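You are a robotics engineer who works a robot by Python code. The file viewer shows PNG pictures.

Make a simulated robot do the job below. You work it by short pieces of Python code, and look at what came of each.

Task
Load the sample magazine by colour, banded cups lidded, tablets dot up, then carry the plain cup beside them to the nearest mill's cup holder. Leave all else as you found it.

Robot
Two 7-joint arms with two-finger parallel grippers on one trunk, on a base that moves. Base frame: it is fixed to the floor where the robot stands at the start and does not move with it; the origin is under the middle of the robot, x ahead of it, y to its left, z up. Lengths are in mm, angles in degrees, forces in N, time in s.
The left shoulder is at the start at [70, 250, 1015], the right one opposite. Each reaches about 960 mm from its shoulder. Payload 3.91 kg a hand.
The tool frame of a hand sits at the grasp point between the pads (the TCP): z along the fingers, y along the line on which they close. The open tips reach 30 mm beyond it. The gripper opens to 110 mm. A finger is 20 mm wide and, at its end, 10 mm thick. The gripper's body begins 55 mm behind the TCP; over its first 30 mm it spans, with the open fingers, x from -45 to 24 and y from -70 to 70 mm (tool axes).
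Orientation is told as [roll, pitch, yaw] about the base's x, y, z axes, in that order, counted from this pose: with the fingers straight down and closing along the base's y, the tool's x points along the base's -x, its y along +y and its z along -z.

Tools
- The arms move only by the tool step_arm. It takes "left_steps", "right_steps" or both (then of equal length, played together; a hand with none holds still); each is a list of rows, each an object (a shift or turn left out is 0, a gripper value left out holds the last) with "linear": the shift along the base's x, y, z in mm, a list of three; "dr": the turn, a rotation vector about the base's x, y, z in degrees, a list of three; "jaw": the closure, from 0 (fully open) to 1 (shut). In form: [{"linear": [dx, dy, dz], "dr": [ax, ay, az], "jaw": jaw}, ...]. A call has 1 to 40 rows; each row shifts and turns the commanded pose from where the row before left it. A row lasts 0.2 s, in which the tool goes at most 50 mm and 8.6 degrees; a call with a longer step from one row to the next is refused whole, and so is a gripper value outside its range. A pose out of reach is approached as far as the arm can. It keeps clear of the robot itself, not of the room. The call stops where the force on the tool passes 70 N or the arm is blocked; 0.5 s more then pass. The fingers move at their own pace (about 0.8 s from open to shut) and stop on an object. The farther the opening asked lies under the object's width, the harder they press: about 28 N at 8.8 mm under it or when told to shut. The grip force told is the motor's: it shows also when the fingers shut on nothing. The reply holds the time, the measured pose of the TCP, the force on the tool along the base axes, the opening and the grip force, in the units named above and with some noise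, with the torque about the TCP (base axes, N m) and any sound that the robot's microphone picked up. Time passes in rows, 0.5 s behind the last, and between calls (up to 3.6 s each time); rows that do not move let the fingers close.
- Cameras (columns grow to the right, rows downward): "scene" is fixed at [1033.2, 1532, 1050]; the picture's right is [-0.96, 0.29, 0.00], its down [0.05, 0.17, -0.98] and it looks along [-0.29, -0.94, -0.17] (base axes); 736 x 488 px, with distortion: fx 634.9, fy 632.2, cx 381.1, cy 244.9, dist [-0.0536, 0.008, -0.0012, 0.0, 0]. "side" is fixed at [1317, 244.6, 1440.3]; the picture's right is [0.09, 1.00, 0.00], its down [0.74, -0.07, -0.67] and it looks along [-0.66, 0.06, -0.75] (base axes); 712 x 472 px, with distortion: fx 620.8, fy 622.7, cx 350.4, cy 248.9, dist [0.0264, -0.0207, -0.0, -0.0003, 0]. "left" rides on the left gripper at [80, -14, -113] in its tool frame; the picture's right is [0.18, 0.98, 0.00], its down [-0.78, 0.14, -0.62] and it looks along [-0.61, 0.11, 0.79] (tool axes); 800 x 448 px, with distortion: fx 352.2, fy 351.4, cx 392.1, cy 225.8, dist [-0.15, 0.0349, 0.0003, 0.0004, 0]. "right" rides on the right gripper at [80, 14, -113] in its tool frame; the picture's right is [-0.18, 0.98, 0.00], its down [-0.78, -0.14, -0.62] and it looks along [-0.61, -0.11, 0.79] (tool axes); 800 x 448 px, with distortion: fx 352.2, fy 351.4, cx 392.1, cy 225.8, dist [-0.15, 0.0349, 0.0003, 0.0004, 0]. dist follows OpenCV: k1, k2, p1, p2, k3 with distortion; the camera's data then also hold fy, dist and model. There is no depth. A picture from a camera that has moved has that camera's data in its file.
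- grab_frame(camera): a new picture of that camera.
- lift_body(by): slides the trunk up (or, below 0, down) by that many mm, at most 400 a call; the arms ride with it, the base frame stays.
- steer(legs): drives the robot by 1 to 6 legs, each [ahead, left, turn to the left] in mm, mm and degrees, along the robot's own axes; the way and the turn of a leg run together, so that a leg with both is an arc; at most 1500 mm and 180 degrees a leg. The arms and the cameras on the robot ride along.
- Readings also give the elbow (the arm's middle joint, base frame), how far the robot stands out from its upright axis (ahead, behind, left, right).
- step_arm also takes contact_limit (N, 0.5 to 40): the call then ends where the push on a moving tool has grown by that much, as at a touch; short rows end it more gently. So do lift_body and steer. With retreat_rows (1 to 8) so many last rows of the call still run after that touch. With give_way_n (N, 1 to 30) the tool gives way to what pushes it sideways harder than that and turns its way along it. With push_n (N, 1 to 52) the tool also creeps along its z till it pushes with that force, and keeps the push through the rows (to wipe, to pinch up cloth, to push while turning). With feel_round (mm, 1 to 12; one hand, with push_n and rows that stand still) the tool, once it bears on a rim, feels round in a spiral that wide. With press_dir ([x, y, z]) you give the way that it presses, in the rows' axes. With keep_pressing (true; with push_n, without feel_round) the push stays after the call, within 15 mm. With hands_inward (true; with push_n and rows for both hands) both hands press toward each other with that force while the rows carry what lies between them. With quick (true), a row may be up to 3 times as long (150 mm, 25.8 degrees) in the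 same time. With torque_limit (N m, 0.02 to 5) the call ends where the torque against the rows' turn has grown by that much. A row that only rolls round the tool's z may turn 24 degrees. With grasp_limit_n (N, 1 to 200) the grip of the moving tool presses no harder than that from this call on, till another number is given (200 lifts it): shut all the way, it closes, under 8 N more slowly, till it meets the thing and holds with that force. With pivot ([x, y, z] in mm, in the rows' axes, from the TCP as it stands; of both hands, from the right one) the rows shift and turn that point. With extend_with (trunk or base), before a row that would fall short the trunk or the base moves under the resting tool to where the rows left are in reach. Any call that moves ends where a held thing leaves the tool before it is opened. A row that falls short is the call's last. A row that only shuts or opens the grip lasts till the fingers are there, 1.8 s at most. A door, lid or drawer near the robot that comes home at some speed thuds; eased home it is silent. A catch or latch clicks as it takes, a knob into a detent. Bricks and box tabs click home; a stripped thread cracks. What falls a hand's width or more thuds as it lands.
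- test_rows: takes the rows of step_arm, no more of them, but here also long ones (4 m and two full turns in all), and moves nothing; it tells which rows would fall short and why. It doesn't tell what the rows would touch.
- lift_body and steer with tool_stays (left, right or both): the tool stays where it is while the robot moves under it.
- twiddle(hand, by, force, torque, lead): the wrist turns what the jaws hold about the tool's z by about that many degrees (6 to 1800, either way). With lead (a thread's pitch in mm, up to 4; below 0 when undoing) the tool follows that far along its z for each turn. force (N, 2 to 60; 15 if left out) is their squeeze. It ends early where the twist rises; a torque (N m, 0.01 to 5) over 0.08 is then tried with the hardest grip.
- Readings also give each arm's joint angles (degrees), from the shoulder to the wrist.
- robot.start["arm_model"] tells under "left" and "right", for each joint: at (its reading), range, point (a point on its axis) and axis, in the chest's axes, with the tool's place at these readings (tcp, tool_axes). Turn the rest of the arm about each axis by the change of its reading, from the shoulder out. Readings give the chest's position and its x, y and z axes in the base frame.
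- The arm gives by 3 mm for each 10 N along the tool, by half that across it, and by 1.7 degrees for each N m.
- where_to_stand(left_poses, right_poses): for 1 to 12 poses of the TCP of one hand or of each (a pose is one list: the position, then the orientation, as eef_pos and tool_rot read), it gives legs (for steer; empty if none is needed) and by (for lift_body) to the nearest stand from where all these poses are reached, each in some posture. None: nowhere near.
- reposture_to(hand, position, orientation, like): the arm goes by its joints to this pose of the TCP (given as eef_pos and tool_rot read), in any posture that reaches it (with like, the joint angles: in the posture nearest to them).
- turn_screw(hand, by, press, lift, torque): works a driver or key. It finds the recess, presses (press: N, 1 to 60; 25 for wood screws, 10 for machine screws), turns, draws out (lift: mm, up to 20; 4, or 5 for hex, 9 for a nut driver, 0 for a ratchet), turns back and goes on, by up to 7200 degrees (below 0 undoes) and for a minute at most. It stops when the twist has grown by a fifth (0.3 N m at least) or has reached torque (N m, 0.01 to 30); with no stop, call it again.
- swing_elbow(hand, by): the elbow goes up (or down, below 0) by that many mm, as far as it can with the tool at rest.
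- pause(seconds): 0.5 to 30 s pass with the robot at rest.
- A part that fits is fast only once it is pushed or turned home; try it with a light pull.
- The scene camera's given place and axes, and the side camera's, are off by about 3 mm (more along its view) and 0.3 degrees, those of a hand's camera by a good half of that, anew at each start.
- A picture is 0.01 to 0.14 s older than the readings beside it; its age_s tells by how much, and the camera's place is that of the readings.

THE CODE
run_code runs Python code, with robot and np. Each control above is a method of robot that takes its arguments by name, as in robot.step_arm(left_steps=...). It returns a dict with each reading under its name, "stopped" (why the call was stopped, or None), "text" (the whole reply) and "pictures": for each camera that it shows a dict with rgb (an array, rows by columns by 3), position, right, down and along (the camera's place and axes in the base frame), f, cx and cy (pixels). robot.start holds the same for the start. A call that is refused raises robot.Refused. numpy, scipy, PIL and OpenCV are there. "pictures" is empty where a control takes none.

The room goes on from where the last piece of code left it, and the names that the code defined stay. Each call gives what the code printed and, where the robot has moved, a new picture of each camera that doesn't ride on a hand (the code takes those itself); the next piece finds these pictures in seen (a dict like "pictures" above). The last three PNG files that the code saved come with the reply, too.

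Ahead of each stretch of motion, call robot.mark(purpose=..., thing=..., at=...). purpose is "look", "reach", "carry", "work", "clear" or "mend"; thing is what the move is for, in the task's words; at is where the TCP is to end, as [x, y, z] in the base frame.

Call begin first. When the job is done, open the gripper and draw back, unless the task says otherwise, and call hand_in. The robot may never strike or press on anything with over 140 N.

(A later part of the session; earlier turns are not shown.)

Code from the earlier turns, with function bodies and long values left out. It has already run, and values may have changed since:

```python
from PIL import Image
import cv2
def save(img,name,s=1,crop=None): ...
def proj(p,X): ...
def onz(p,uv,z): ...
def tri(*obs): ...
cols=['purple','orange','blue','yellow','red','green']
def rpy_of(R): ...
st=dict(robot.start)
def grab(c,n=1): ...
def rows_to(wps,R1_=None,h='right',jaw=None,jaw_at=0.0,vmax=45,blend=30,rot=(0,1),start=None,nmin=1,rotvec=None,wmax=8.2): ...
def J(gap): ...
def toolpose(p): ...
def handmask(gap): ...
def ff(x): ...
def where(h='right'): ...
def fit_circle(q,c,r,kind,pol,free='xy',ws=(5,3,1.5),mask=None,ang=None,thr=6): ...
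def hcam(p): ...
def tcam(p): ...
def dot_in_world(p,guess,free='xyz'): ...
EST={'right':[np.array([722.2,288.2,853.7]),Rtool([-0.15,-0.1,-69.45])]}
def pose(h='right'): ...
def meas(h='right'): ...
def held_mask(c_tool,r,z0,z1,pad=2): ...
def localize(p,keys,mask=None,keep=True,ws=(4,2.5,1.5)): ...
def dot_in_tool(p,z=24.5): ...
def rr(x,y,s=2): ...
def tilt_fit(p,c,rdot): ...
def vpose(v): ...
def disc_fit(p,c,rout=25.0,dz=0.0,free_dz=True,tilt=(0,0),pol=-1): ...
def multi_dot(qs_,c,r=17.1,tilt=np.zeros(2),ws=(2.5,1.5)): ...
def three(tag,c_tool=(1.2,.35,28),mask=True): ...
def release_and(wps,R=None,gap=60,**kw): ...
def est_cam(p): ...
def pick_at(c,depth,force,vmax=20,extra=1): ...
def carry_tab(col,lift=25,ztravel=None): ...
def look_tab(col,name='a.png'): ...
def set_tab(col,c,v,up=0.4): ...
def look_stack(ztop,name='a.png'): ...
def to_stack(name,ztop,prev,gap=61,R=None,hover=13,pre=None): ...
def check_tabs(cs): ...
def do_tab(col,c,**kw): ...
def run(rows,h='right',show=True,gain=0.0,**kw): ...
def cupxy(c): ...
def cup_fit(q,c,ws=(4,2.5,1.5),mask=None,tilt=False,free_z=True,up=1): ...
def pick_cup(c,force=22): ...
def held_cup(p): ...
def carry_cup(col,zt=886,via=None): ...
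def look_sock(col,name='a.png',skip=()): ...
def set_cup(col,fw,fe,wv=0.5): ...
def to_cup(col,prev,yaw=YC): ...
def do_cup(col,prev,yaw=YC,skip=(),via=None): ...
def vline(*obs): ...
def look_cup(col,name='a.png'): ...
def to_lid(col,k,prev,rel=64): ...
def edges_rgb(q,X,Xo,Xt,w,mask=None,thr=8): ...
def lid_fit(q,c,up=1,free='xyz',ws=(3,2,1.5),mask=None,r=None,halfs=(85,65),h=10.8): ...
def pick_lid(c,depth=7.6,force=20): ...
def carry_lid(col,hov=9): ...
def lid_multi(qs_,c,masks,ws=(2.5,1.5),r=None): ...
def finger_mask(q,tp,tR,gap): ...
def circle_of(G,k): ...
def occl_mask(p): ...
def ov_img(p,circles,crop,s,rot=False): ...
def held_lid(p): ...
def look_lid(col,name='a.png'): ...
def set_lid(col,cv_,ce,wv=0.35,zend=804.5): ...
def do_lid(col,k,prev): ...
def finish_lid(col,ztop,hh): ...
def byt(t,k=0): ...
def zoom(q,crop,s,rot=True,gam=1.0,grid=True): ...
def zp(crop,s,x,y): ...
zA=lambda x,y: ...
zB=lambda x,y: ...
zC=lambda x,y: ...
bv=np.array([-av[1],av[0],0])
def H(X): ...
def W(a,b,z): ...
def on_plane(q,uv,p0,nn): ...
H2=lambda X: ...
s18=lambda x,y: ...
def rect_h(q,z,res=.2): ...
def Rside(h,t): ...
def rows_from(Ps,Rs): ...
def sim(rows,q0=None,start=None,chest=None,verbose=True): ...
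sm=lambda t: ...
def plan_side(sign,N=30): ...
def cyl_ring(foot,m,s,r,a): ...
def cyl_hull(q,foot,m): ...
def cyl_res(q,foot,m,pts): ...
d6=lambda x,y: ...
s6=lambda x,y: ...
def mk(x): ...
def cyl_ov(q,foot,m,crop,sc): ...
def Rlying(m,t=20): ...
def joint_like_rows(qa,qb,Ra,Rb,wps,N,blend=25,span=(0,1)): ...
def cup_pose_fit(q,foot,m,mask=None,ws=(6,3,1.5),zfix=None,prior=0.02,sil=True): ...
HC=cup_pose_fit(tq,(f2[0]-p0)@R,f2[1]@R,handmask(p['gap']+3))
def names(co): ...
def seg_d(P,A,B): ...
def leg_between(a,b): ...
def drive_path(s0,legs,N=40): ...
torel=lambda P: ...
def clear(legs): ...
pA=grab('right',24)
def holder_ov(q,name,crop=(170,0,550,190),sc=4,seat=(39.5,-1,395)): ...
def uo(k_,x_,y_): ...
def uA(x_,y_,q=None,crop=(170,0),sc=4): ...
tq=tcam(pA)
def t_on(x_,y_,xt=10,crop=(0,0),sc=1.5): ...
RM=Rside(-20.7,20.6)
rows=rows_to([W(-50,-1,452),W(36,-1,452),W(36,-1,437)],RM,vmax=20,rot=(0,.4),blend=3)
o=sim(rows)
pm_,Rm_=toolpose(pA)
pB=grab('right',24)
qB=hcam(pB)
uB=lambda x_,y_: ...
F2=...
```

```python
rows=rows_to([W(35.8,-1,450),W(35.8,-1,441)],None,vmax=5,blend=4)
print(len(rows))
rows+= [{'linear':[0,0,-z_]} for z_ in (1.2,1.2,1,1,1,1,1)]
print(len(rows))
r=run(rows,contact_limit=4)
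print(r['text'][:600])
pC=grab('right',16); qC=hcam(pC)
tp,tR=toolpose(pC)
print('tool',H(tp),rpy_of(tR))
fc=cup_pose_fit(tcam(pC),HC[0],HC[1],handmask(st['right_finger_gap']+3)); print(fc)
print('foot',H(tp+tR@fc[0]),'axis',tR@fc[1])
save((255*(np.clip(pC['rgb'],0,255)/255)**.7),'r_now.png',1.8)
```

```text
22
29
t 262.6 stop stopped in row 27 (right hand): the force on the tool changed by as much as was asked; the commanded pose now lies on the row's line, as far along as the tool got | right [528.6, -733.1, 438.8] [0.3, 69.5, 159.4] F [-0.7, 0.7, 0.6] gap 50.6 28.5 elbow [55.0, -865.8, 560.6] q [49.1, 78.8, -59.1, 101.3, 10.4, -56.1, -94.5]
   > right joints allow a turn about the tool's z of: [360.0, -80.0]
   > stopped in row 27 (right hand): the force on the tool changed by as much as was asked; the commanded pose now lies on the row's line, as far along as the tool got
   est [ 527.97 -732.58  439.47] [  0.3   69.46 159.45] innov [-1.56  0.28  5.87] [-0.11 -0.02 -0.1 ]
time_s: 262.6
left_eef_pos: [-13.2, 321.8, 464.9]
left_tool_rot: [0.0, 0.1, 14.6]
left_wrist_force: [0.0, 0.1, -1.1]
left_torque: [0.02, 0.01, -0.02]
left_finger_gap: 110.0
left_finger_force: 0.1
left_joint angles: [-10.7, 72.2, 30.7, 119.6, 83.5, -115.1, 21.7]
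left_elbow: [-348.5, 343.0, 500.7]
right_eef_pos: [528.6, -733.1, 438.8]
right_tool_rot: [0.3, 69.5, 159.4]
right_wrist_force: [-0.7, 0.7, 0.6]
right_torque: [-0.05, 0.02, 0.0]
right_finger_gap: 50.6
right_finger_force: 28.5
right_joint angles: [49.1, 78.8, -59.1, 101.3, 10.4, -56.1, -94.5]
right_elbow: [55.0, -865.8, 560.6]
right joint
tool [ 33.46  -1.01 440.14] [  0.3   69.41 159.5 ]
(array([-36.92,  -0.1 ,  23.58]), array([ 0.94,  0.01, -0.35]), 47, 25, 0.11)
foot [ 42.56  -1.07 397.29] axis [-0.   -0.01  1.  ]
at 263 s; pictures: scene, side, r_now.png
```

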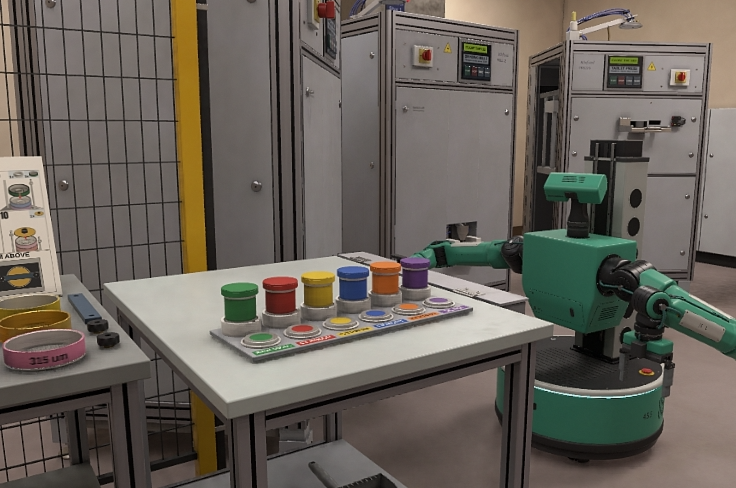

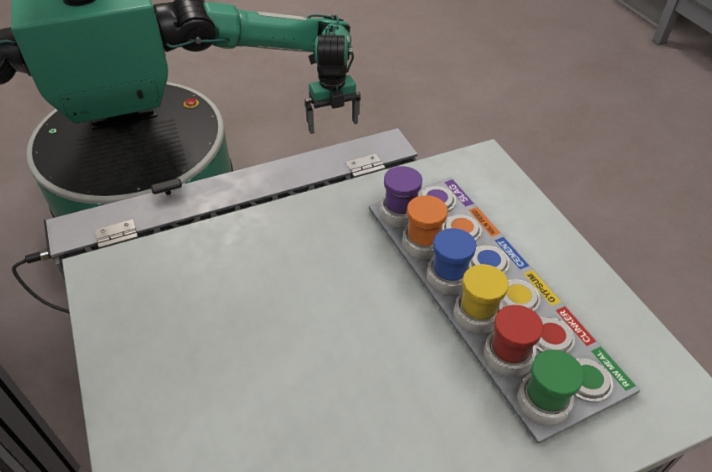

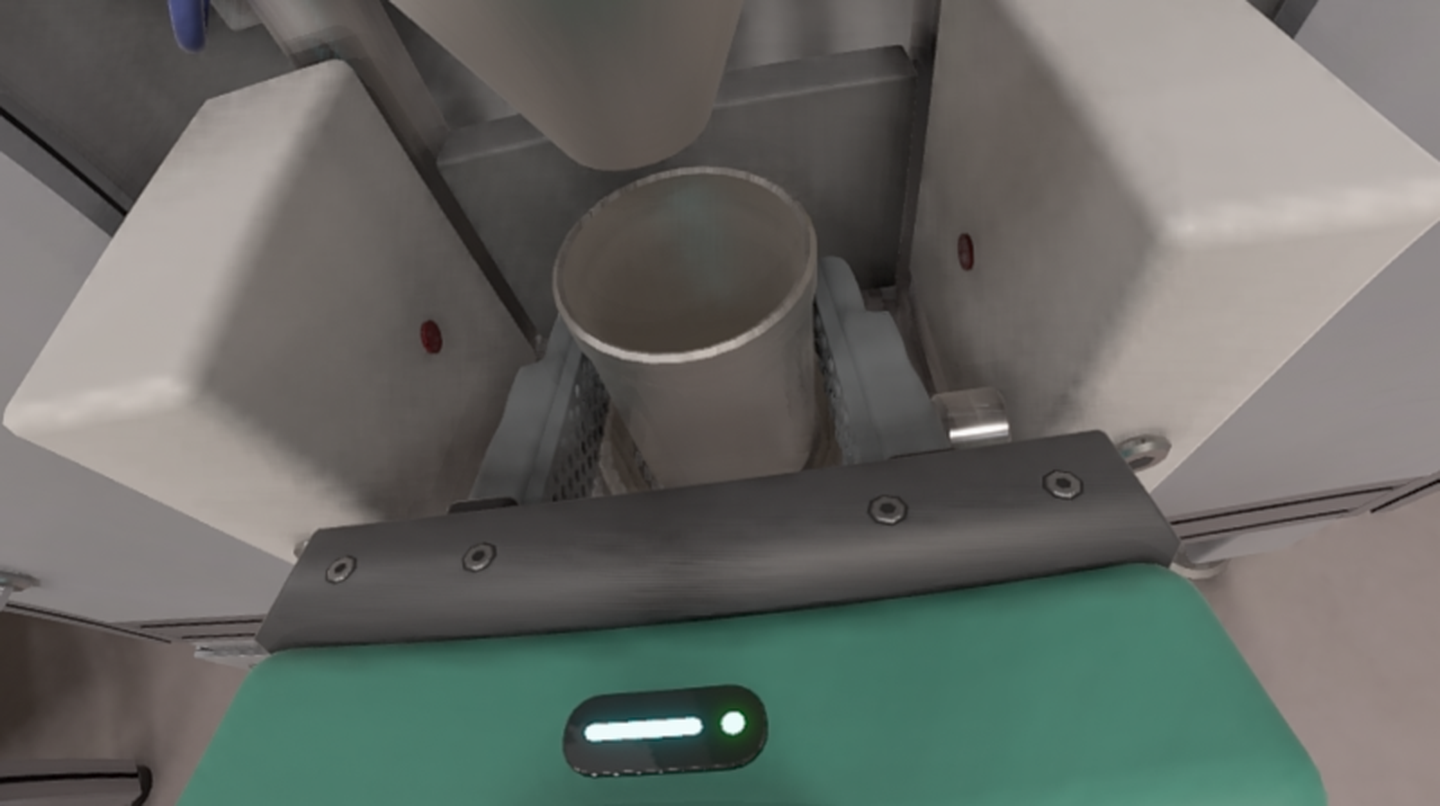

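```python
pC=grab('right',40); qC=hcam(pC); tp,tR=toolpose(pC); print('tool',H(tp),rpy_of(tR))
crop=(300,170,500,300);sc=7
im=np.asarray(pC['rgb']); im=np.clip((im-25)/110,0,1)**.8*255
im=np.array(Image.fromarray(im.astype(np.uint8)).crop(crop).resize(((crop[2]-crop[0])*sc,(crop[3]-crop[1])*sc),Image.LANCZOS)); Image.fromarray(im).save('raw_seat.png')
def dots(im,q,X,c,crop,sc,r_=2):
    for u in np.atleast_2d(proj(q,np.atleast_2d(X))): cv2.circle(im,(int((u[0]+.5-crop[0])*sc),int((u[1]+.5-crop[1])*sc)),r_,c,-1)
th=np.radians(np.arange(0,360,8))
dots(im,qC,[W(45.5+27.2*np.cos(t_),-.5+27.2*np.sin(t_),394.5) for t_ in th],(0,255,0),crop,sc)
dots(im,qC,[W(45.5+34*np.cos(t_),-.5+34*np.sin(t_),400) for t_ in th],(0,255,255),crop,sc)
ft=H(tp+tR@HC[0]); print('foot',ft)
dots(im,qC,[W(ft[0]+24.4*np.cos(t_),ft[1]+24.4*np.sin(t_),ft[2]) for t_ in th],(255,0,255),crop,sc)
Image.fromarray(im).save('seat.png')
uC=lambda x_,y_:uA(x_,y_,qC,(0,0),1.8)
F3={'redL':F2['redL']+[uC(431,336)],'redR':[uB(1098,133),uC(965,251)],'screwR':F2['screwR']+[uC(1146,452)],'backL':F2['backL']+[uC(538,340)],'backTopL':[uB(486,68),uC(438,165)]}
for k_,v_ in F3.items():
    X,res=tri(*v_); print(k_,H(X).round(1),res)
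```

```text
tool [ 33.46  -1.01 440.14] [  0.3   69.41 159.5 ]
foot [ 43.04  -0.87 397.03]
redL [ 45.2  57.8 456.1] [0.7, 0.4, 0.6]
redR [ 45.9 -59.2 454.3] [0.2, 0.2]
screwR [ -3.4 -77.7 450.3] [0.2, 1.3, 1.1]
backL [ 88.   58.8 398.2] [0.5, 0.3, 0.3]
backTopL [ 89.5  57.5 469.6] [0.4, 0.4]
at 263 s; pictures: raw_seat.png, seat.png
```

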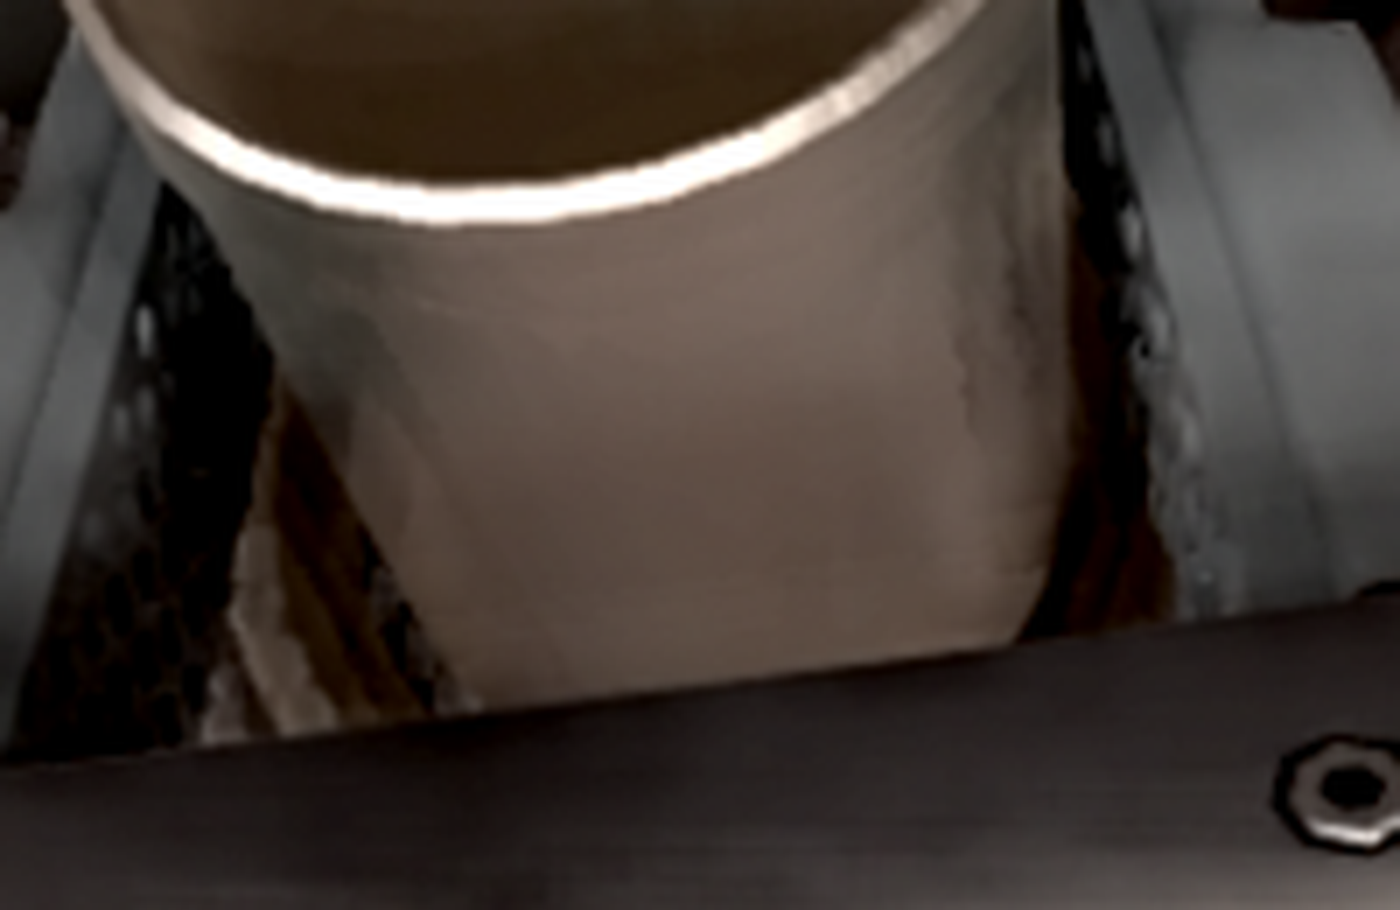

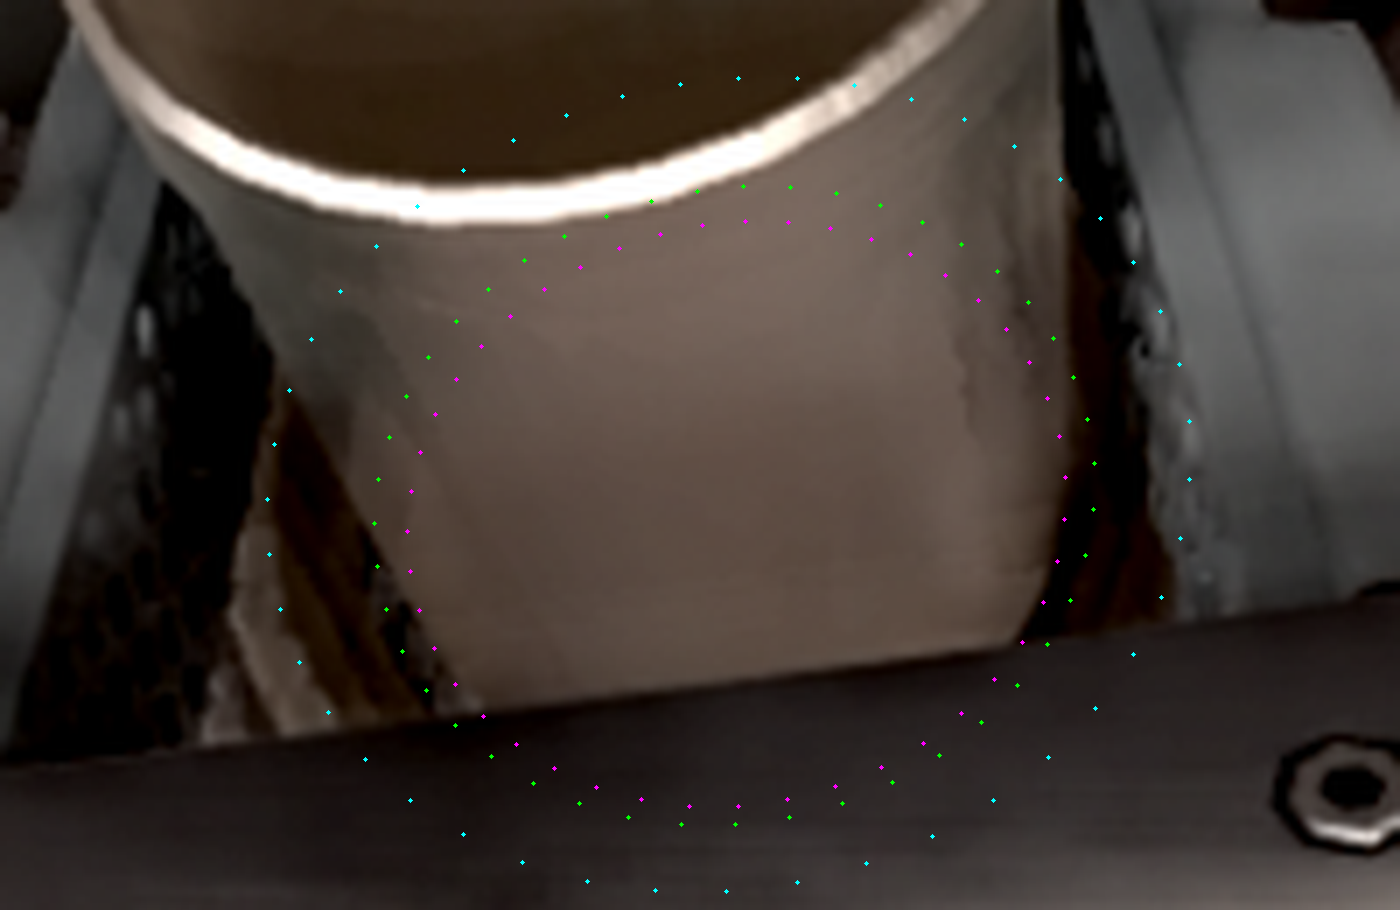

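```python
robot.mark(purpose='clear',thing='plain cup',at=[float(v) for v in W(-130,0,470)])
r=run([{'jaw':J(58)},{'linear':(0.6*bv).tolist()}])
pD=grab('right',16); qD=hcam(pD); tp,tR=toolpose(pD); print('tool',H(tp),rpy_of(tR),H(np.array(st['right_eef_pos'])))
fc=cup_pose_fit(tcam(pD),HC[0],HC[1],handmask(st['right_finger_gap']+1)); print(fc)
print('foot',H(tp+tR@fc[0]),'axis',np.round(tR@fc[1],3).tolist())
save((255*(np.clip(pD['rgb'],0,255)/255)**.7),'r_now.png',1.8)
```

```text
t 263.7 stop None | right [529.0, -731.7, 439.4] [0.3, 69.3, 159.6] F [0.3, 0.2, 0.4] gap 57.7 0.1 elbow [53.6, -864.8, 557.9] q [49.3, 78.5, -59.1, 101.2, 10.5, -56.4, -94.7]
   > right joints allow a turn about the tool's z of: [360.0, -80.0]
   est [ 528.17 -732.02  439.47] [  0.29  69.44 159.45] innov [ 1.04  0.28 -0.54] [0.07 0.12 0.08]
tool [ 35.33  -0.01 438.46] [  0.13  69.34 159.3 ] [ 34.9  -0.1 439.4]
(array([-36.85,   1.33,  23.82]), array([ 0.93,  0.  , -0.36]), 53, 39, 0.12)
foot [ 44.6   -1.46 395.58] axis [-0.005, -0.001, 1.0]
at 264 s; pictures: scene, side, r_now.png
```

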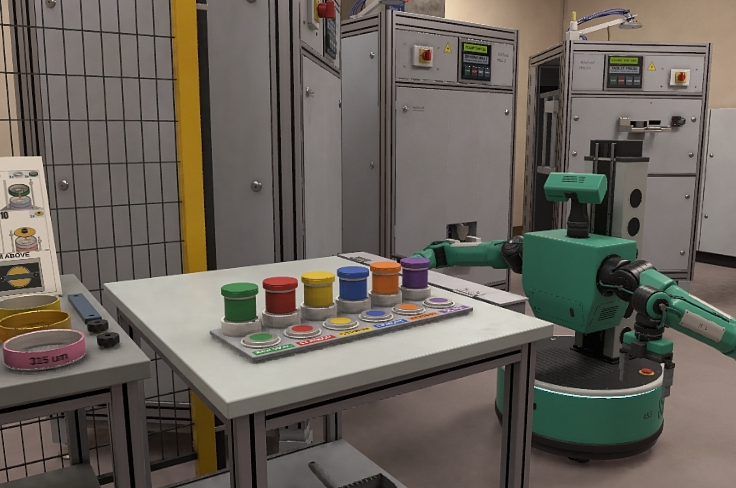

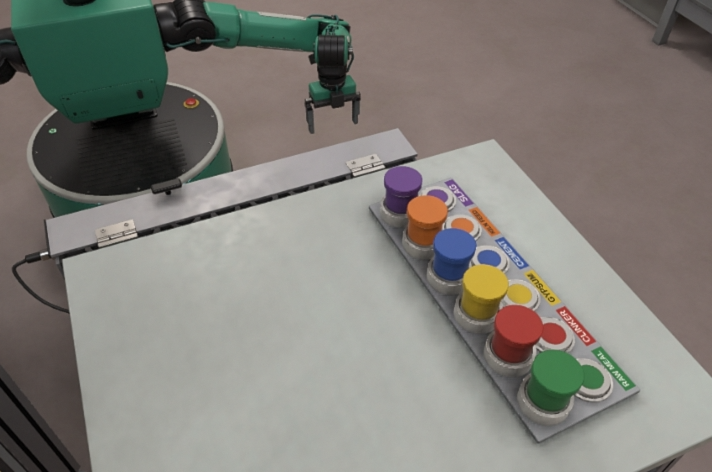

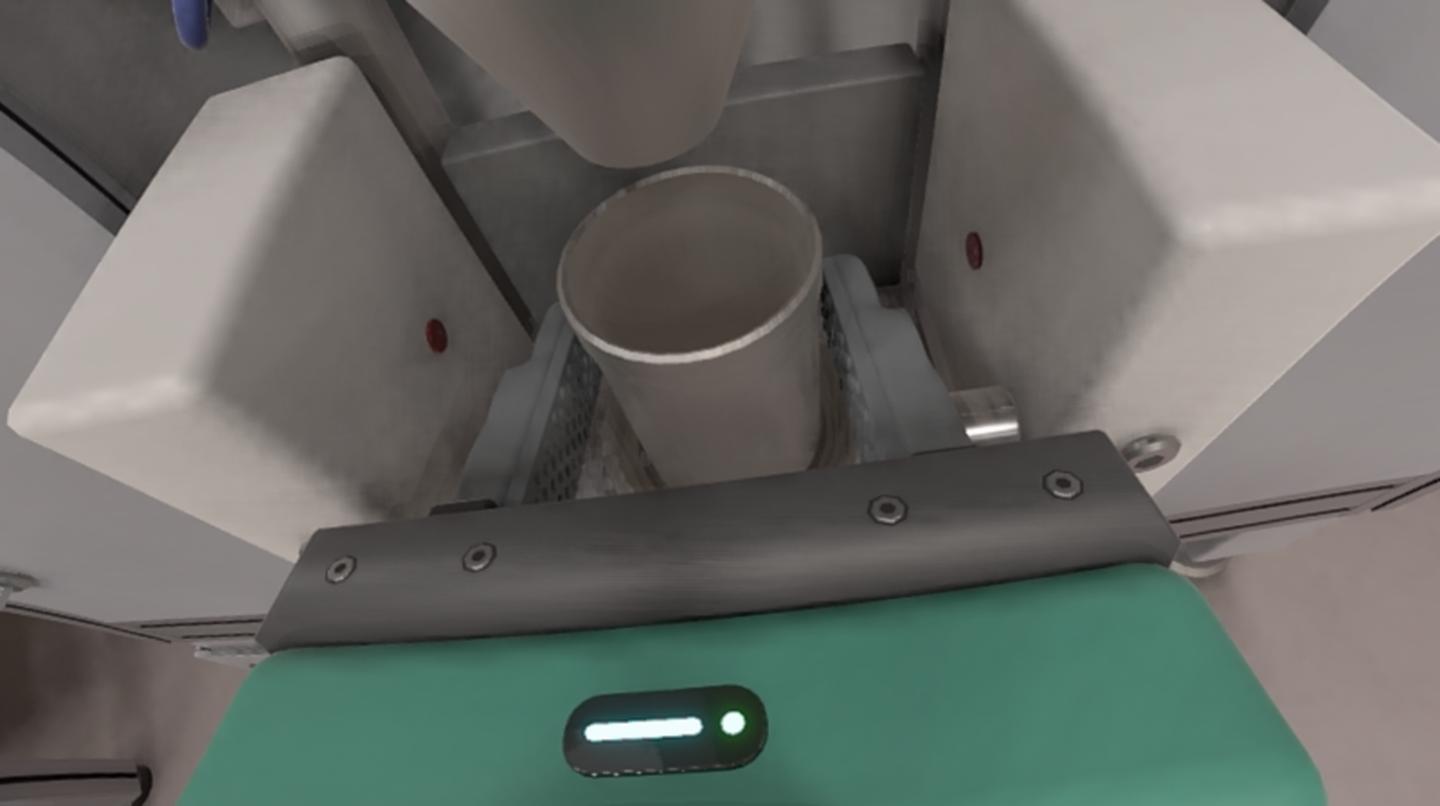

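```python
p0_=H(pose()[0])
rows=rows_to([W(-45,p0_[1]+.3,p0_[2]+3),W(-130,0,470)],None,vmax=17,blend=15,jaw=0.0,jaw_at=0.6)
acc=pose()[0].copy()
for x_ in rows:
    acc=acc+np.array(x_['linear']); print(H(acc).round(0),x_.get('jaw'))
r=run(rows)
pE=grab('right',24); qE=hcam(pE)
save((255*(np.clip(pE['rgb'],0,255)/255)**.7),'r_now.png',1.8)
holder_ov(qE,'ovE.png',crop=(200,0,560,200),sc=4,seat=(45.5,-.5,395))
```

```text
[ 31.  -1. 440.] None
[ 22.  -1. 440.] None
[  6.  -1. 441.] None
[-10.  -1. 441.] None
[-26.  -0. 442.] None
[-42.  -0. 443.] None
[-57.  -0. 447.] None
[-73.  -0. 451.] 0.0
[-88.  -0. 456.] 0.0
[-103.   -0.  461.] 0.0
[-118.   -0.  466.] 0.0
[-127.   -0.  469.] 0.0
[-130.   -0.  470.] 0.0
t 266.5 stop None | right [375.3, -673.4, 470.7] [0.4, 69.4, 159.4] F [0.8, -0.3, 0.0] gap 110.1 0.2 elbow [-11.5, -890.7, 621.0] q [44.3, 92.2, -59.5, 131.4, 9.0, -73.0, -82.9]
   > right joints allow a turn about the tool's z of: [250.0, -90.0]
   est [ 374.37 -674.4   470.  ] [  0.31  69.43 159.47] innov [ 0.32  0.23 -0.52] [-0.04  0.07 -0.05]
at 267 s; pictures: scene, side, r_now.png, ovE.png, raw_ovE.png
```

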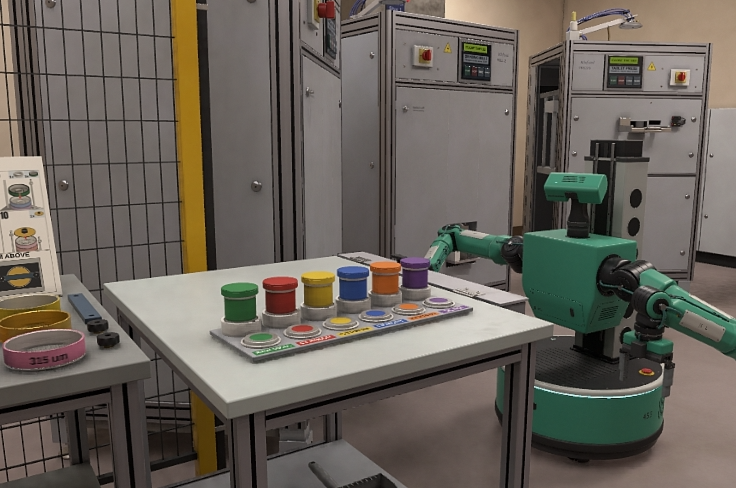

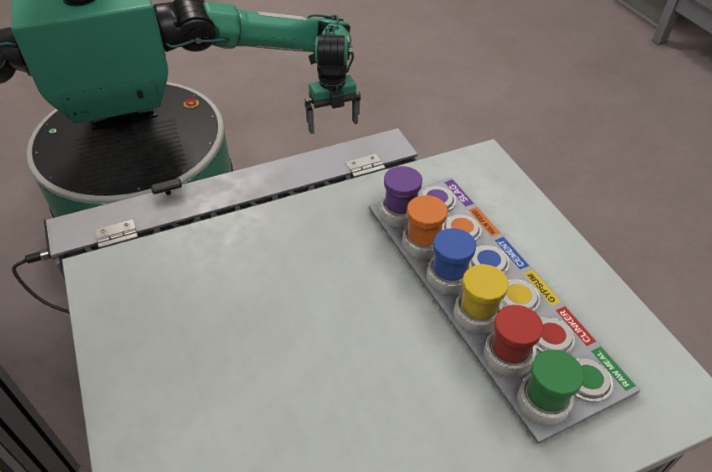

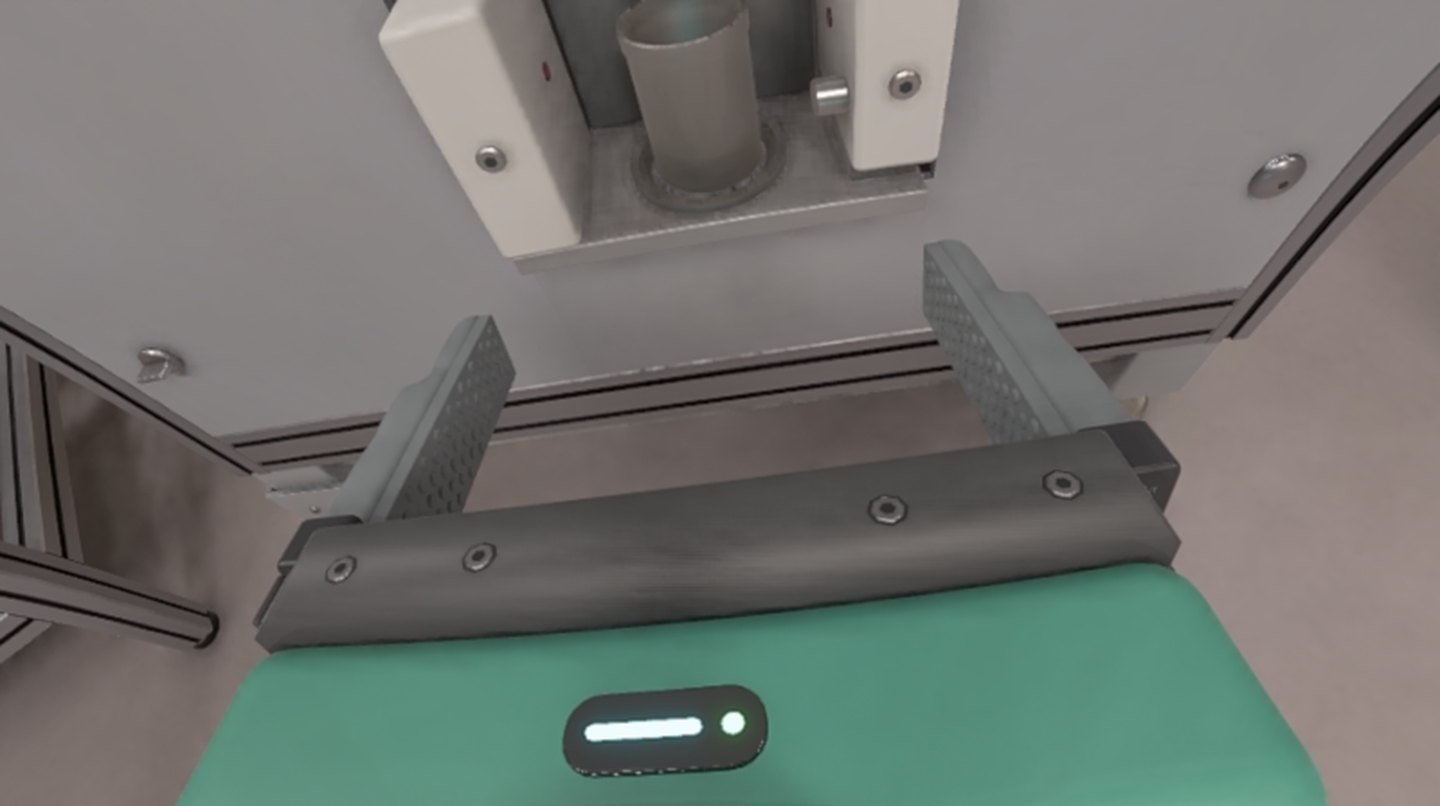

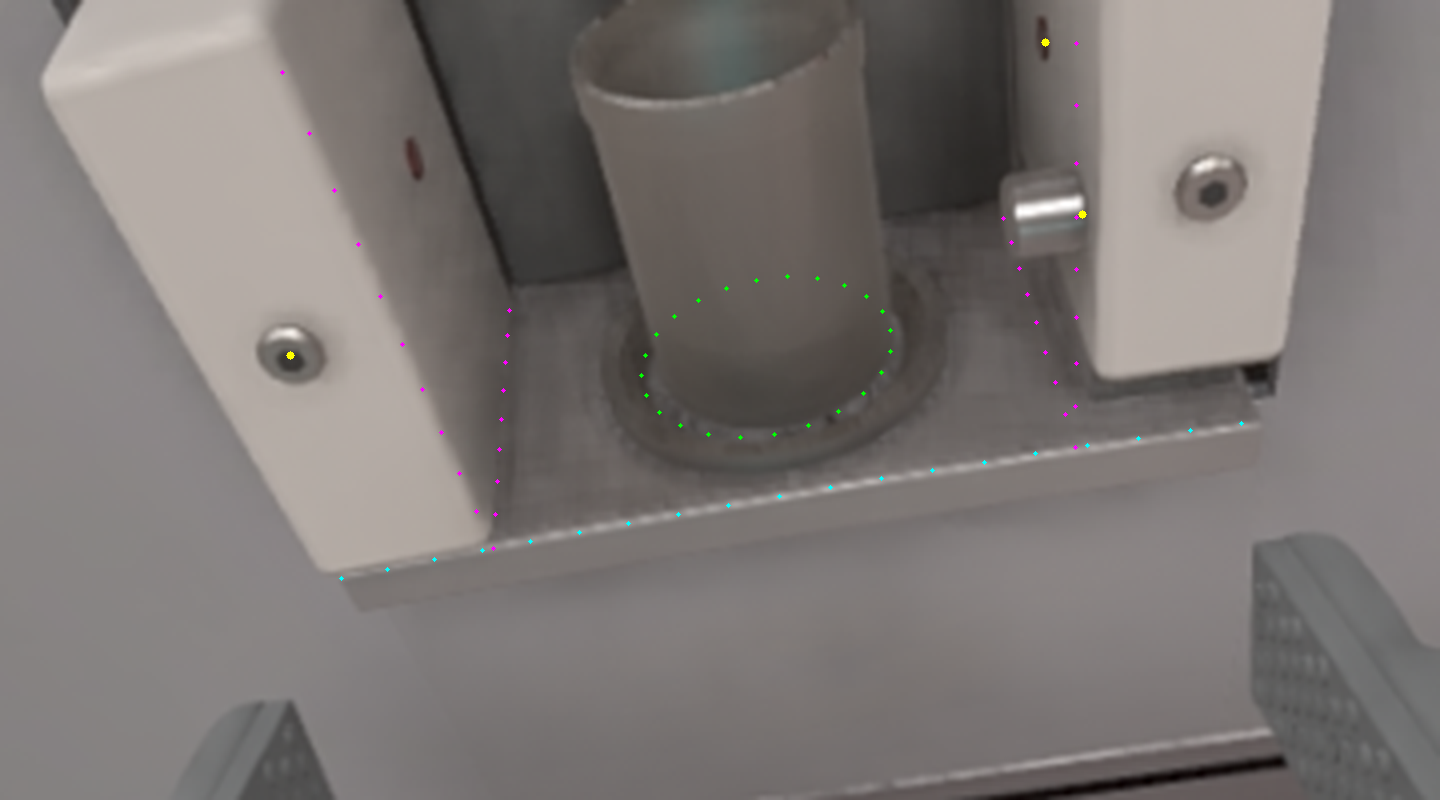

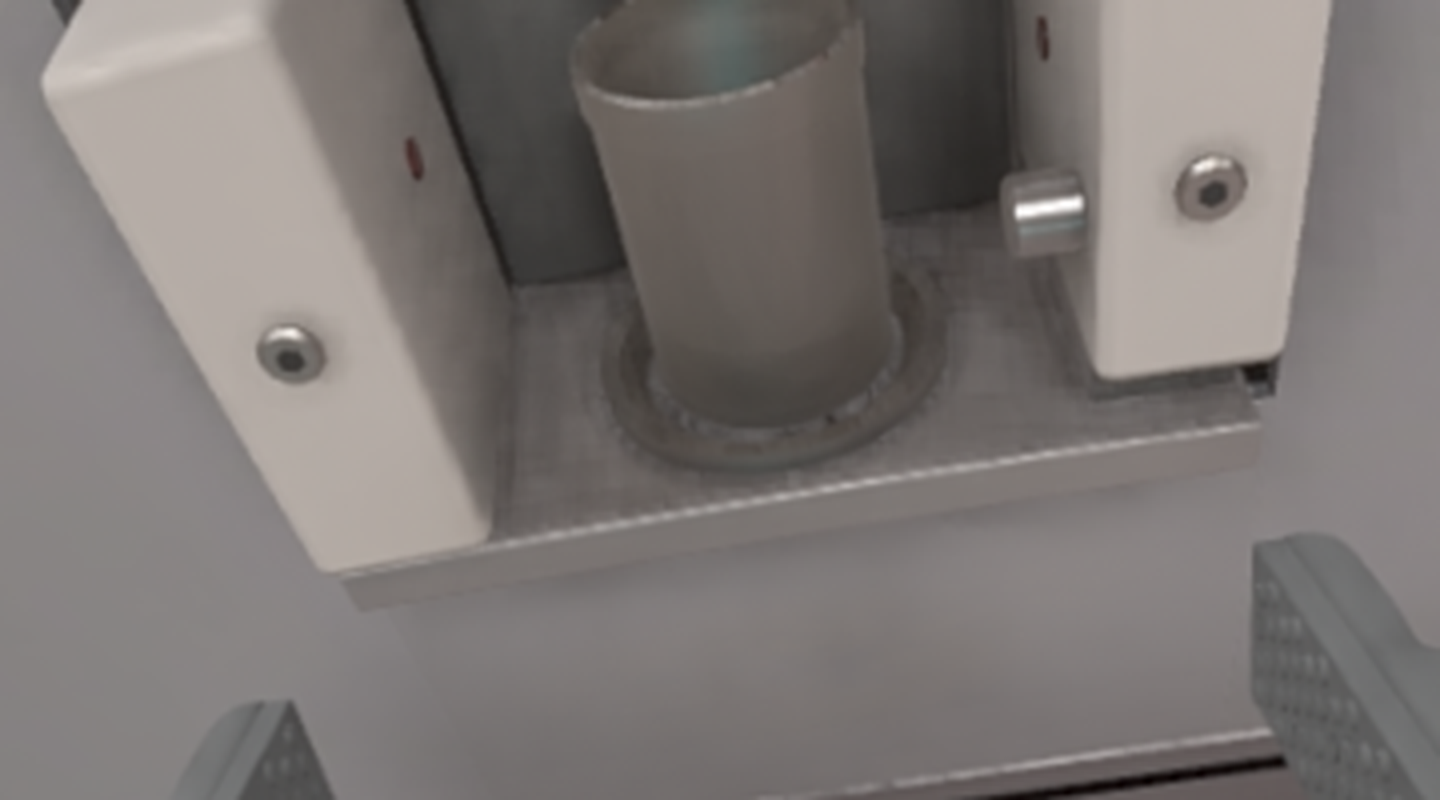

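```python
qs_=grab('scene',12); qd_=grab('side',12)
save(qd_['rgb'],'fin_side.png',3.5,(350,150,660,450))
save(qs_['rgb'],'fin_scene.png',4.5,(190,240,490,380))
s0_=robot.start['pictures']
a_=np.hstack([np.asarray(s0_['scene']['rgb'],float),qs_['rgb']]); b_=np.hstack([np.asarray(s0_['side']['rgb'],float),qd_['rgb']])
b_=np.pad(b_,((0,0),(0,a_.shape[1]-b_.shape[1]),(0,0)))
save(np.vstack([a_,b_]),'cmp.png')
try: check_tabs(cols)
except Exception as ex: print('ERR',ex)
```

```text
purple along -0.39 cross -0.77 z 739.04 tilt [ 1.14 -0.58] [72, 43]
orange along -0.30 cross 0.45 z 739.19 tilt [-0.62  0.12] [72, 53]
blue along 0.37 cross -0.48 z 739.07 tilt [0.35 0.09] [72, 58]
yellow along 0.18 cross 0.20 z 739.18 tilt [-0.53  0.37] [72, 68]
red along 0.62 cross 0.60 z 739.28 tilt [-0.64  0.17] [72, 60]
green along -0.03 cross 0.91 z 739.13 tilt [ 1.41 -0.03] [72, 52]
at 267 s; pictures: fin_side.png, fin_scene.png, cmp.png
```

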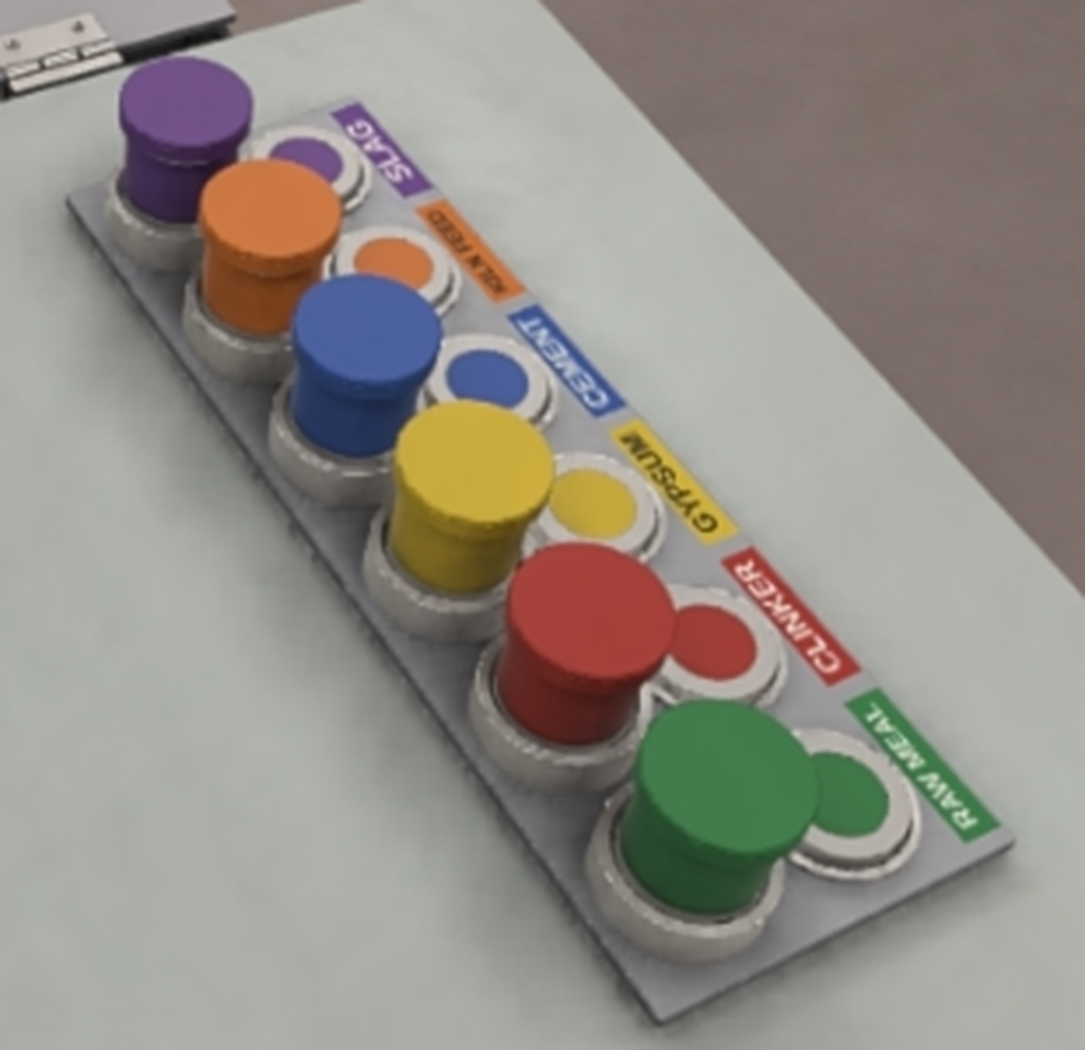

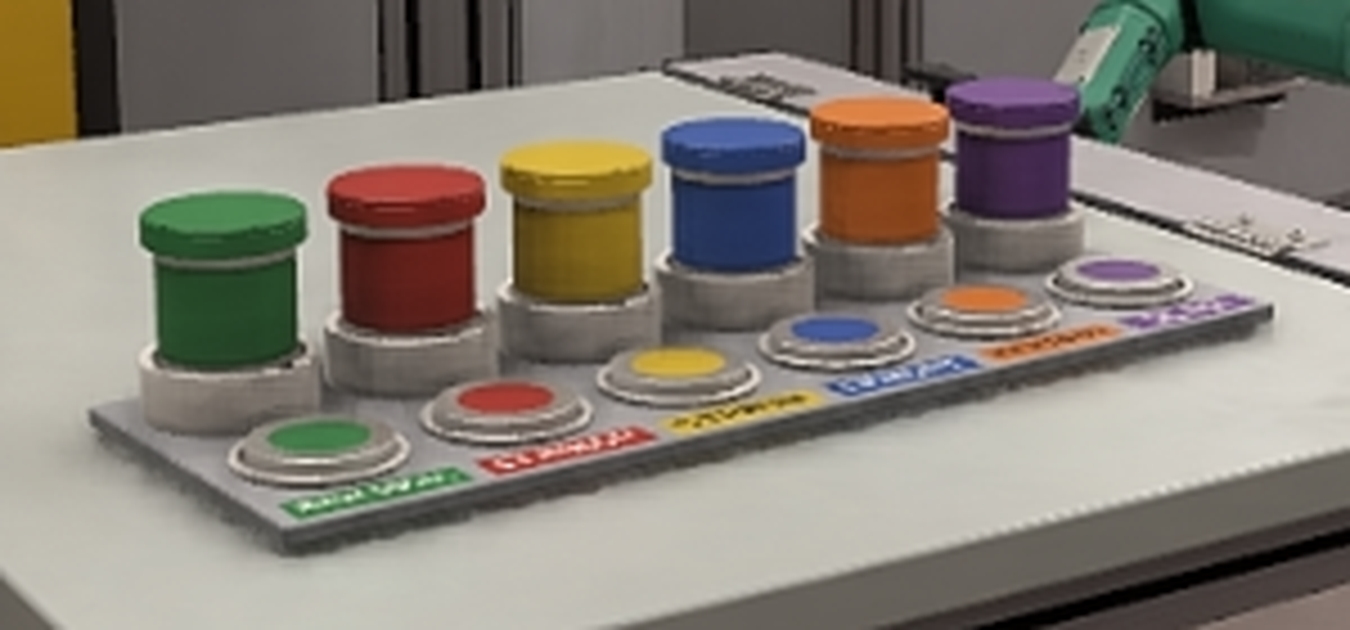

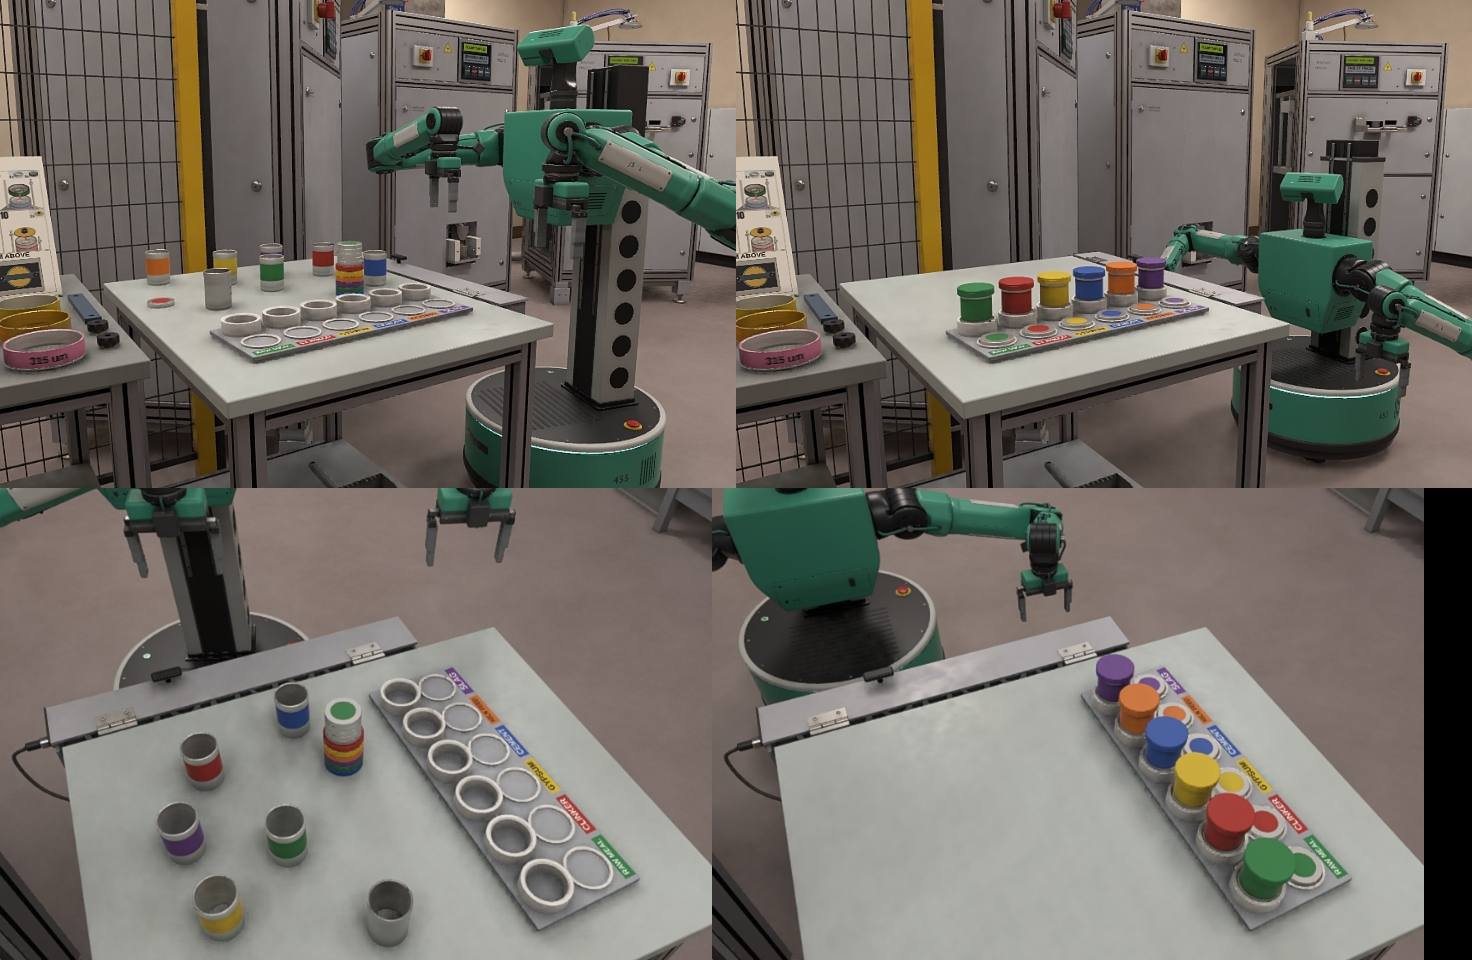

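Request:
hand_in()

```text
Handed in.
```

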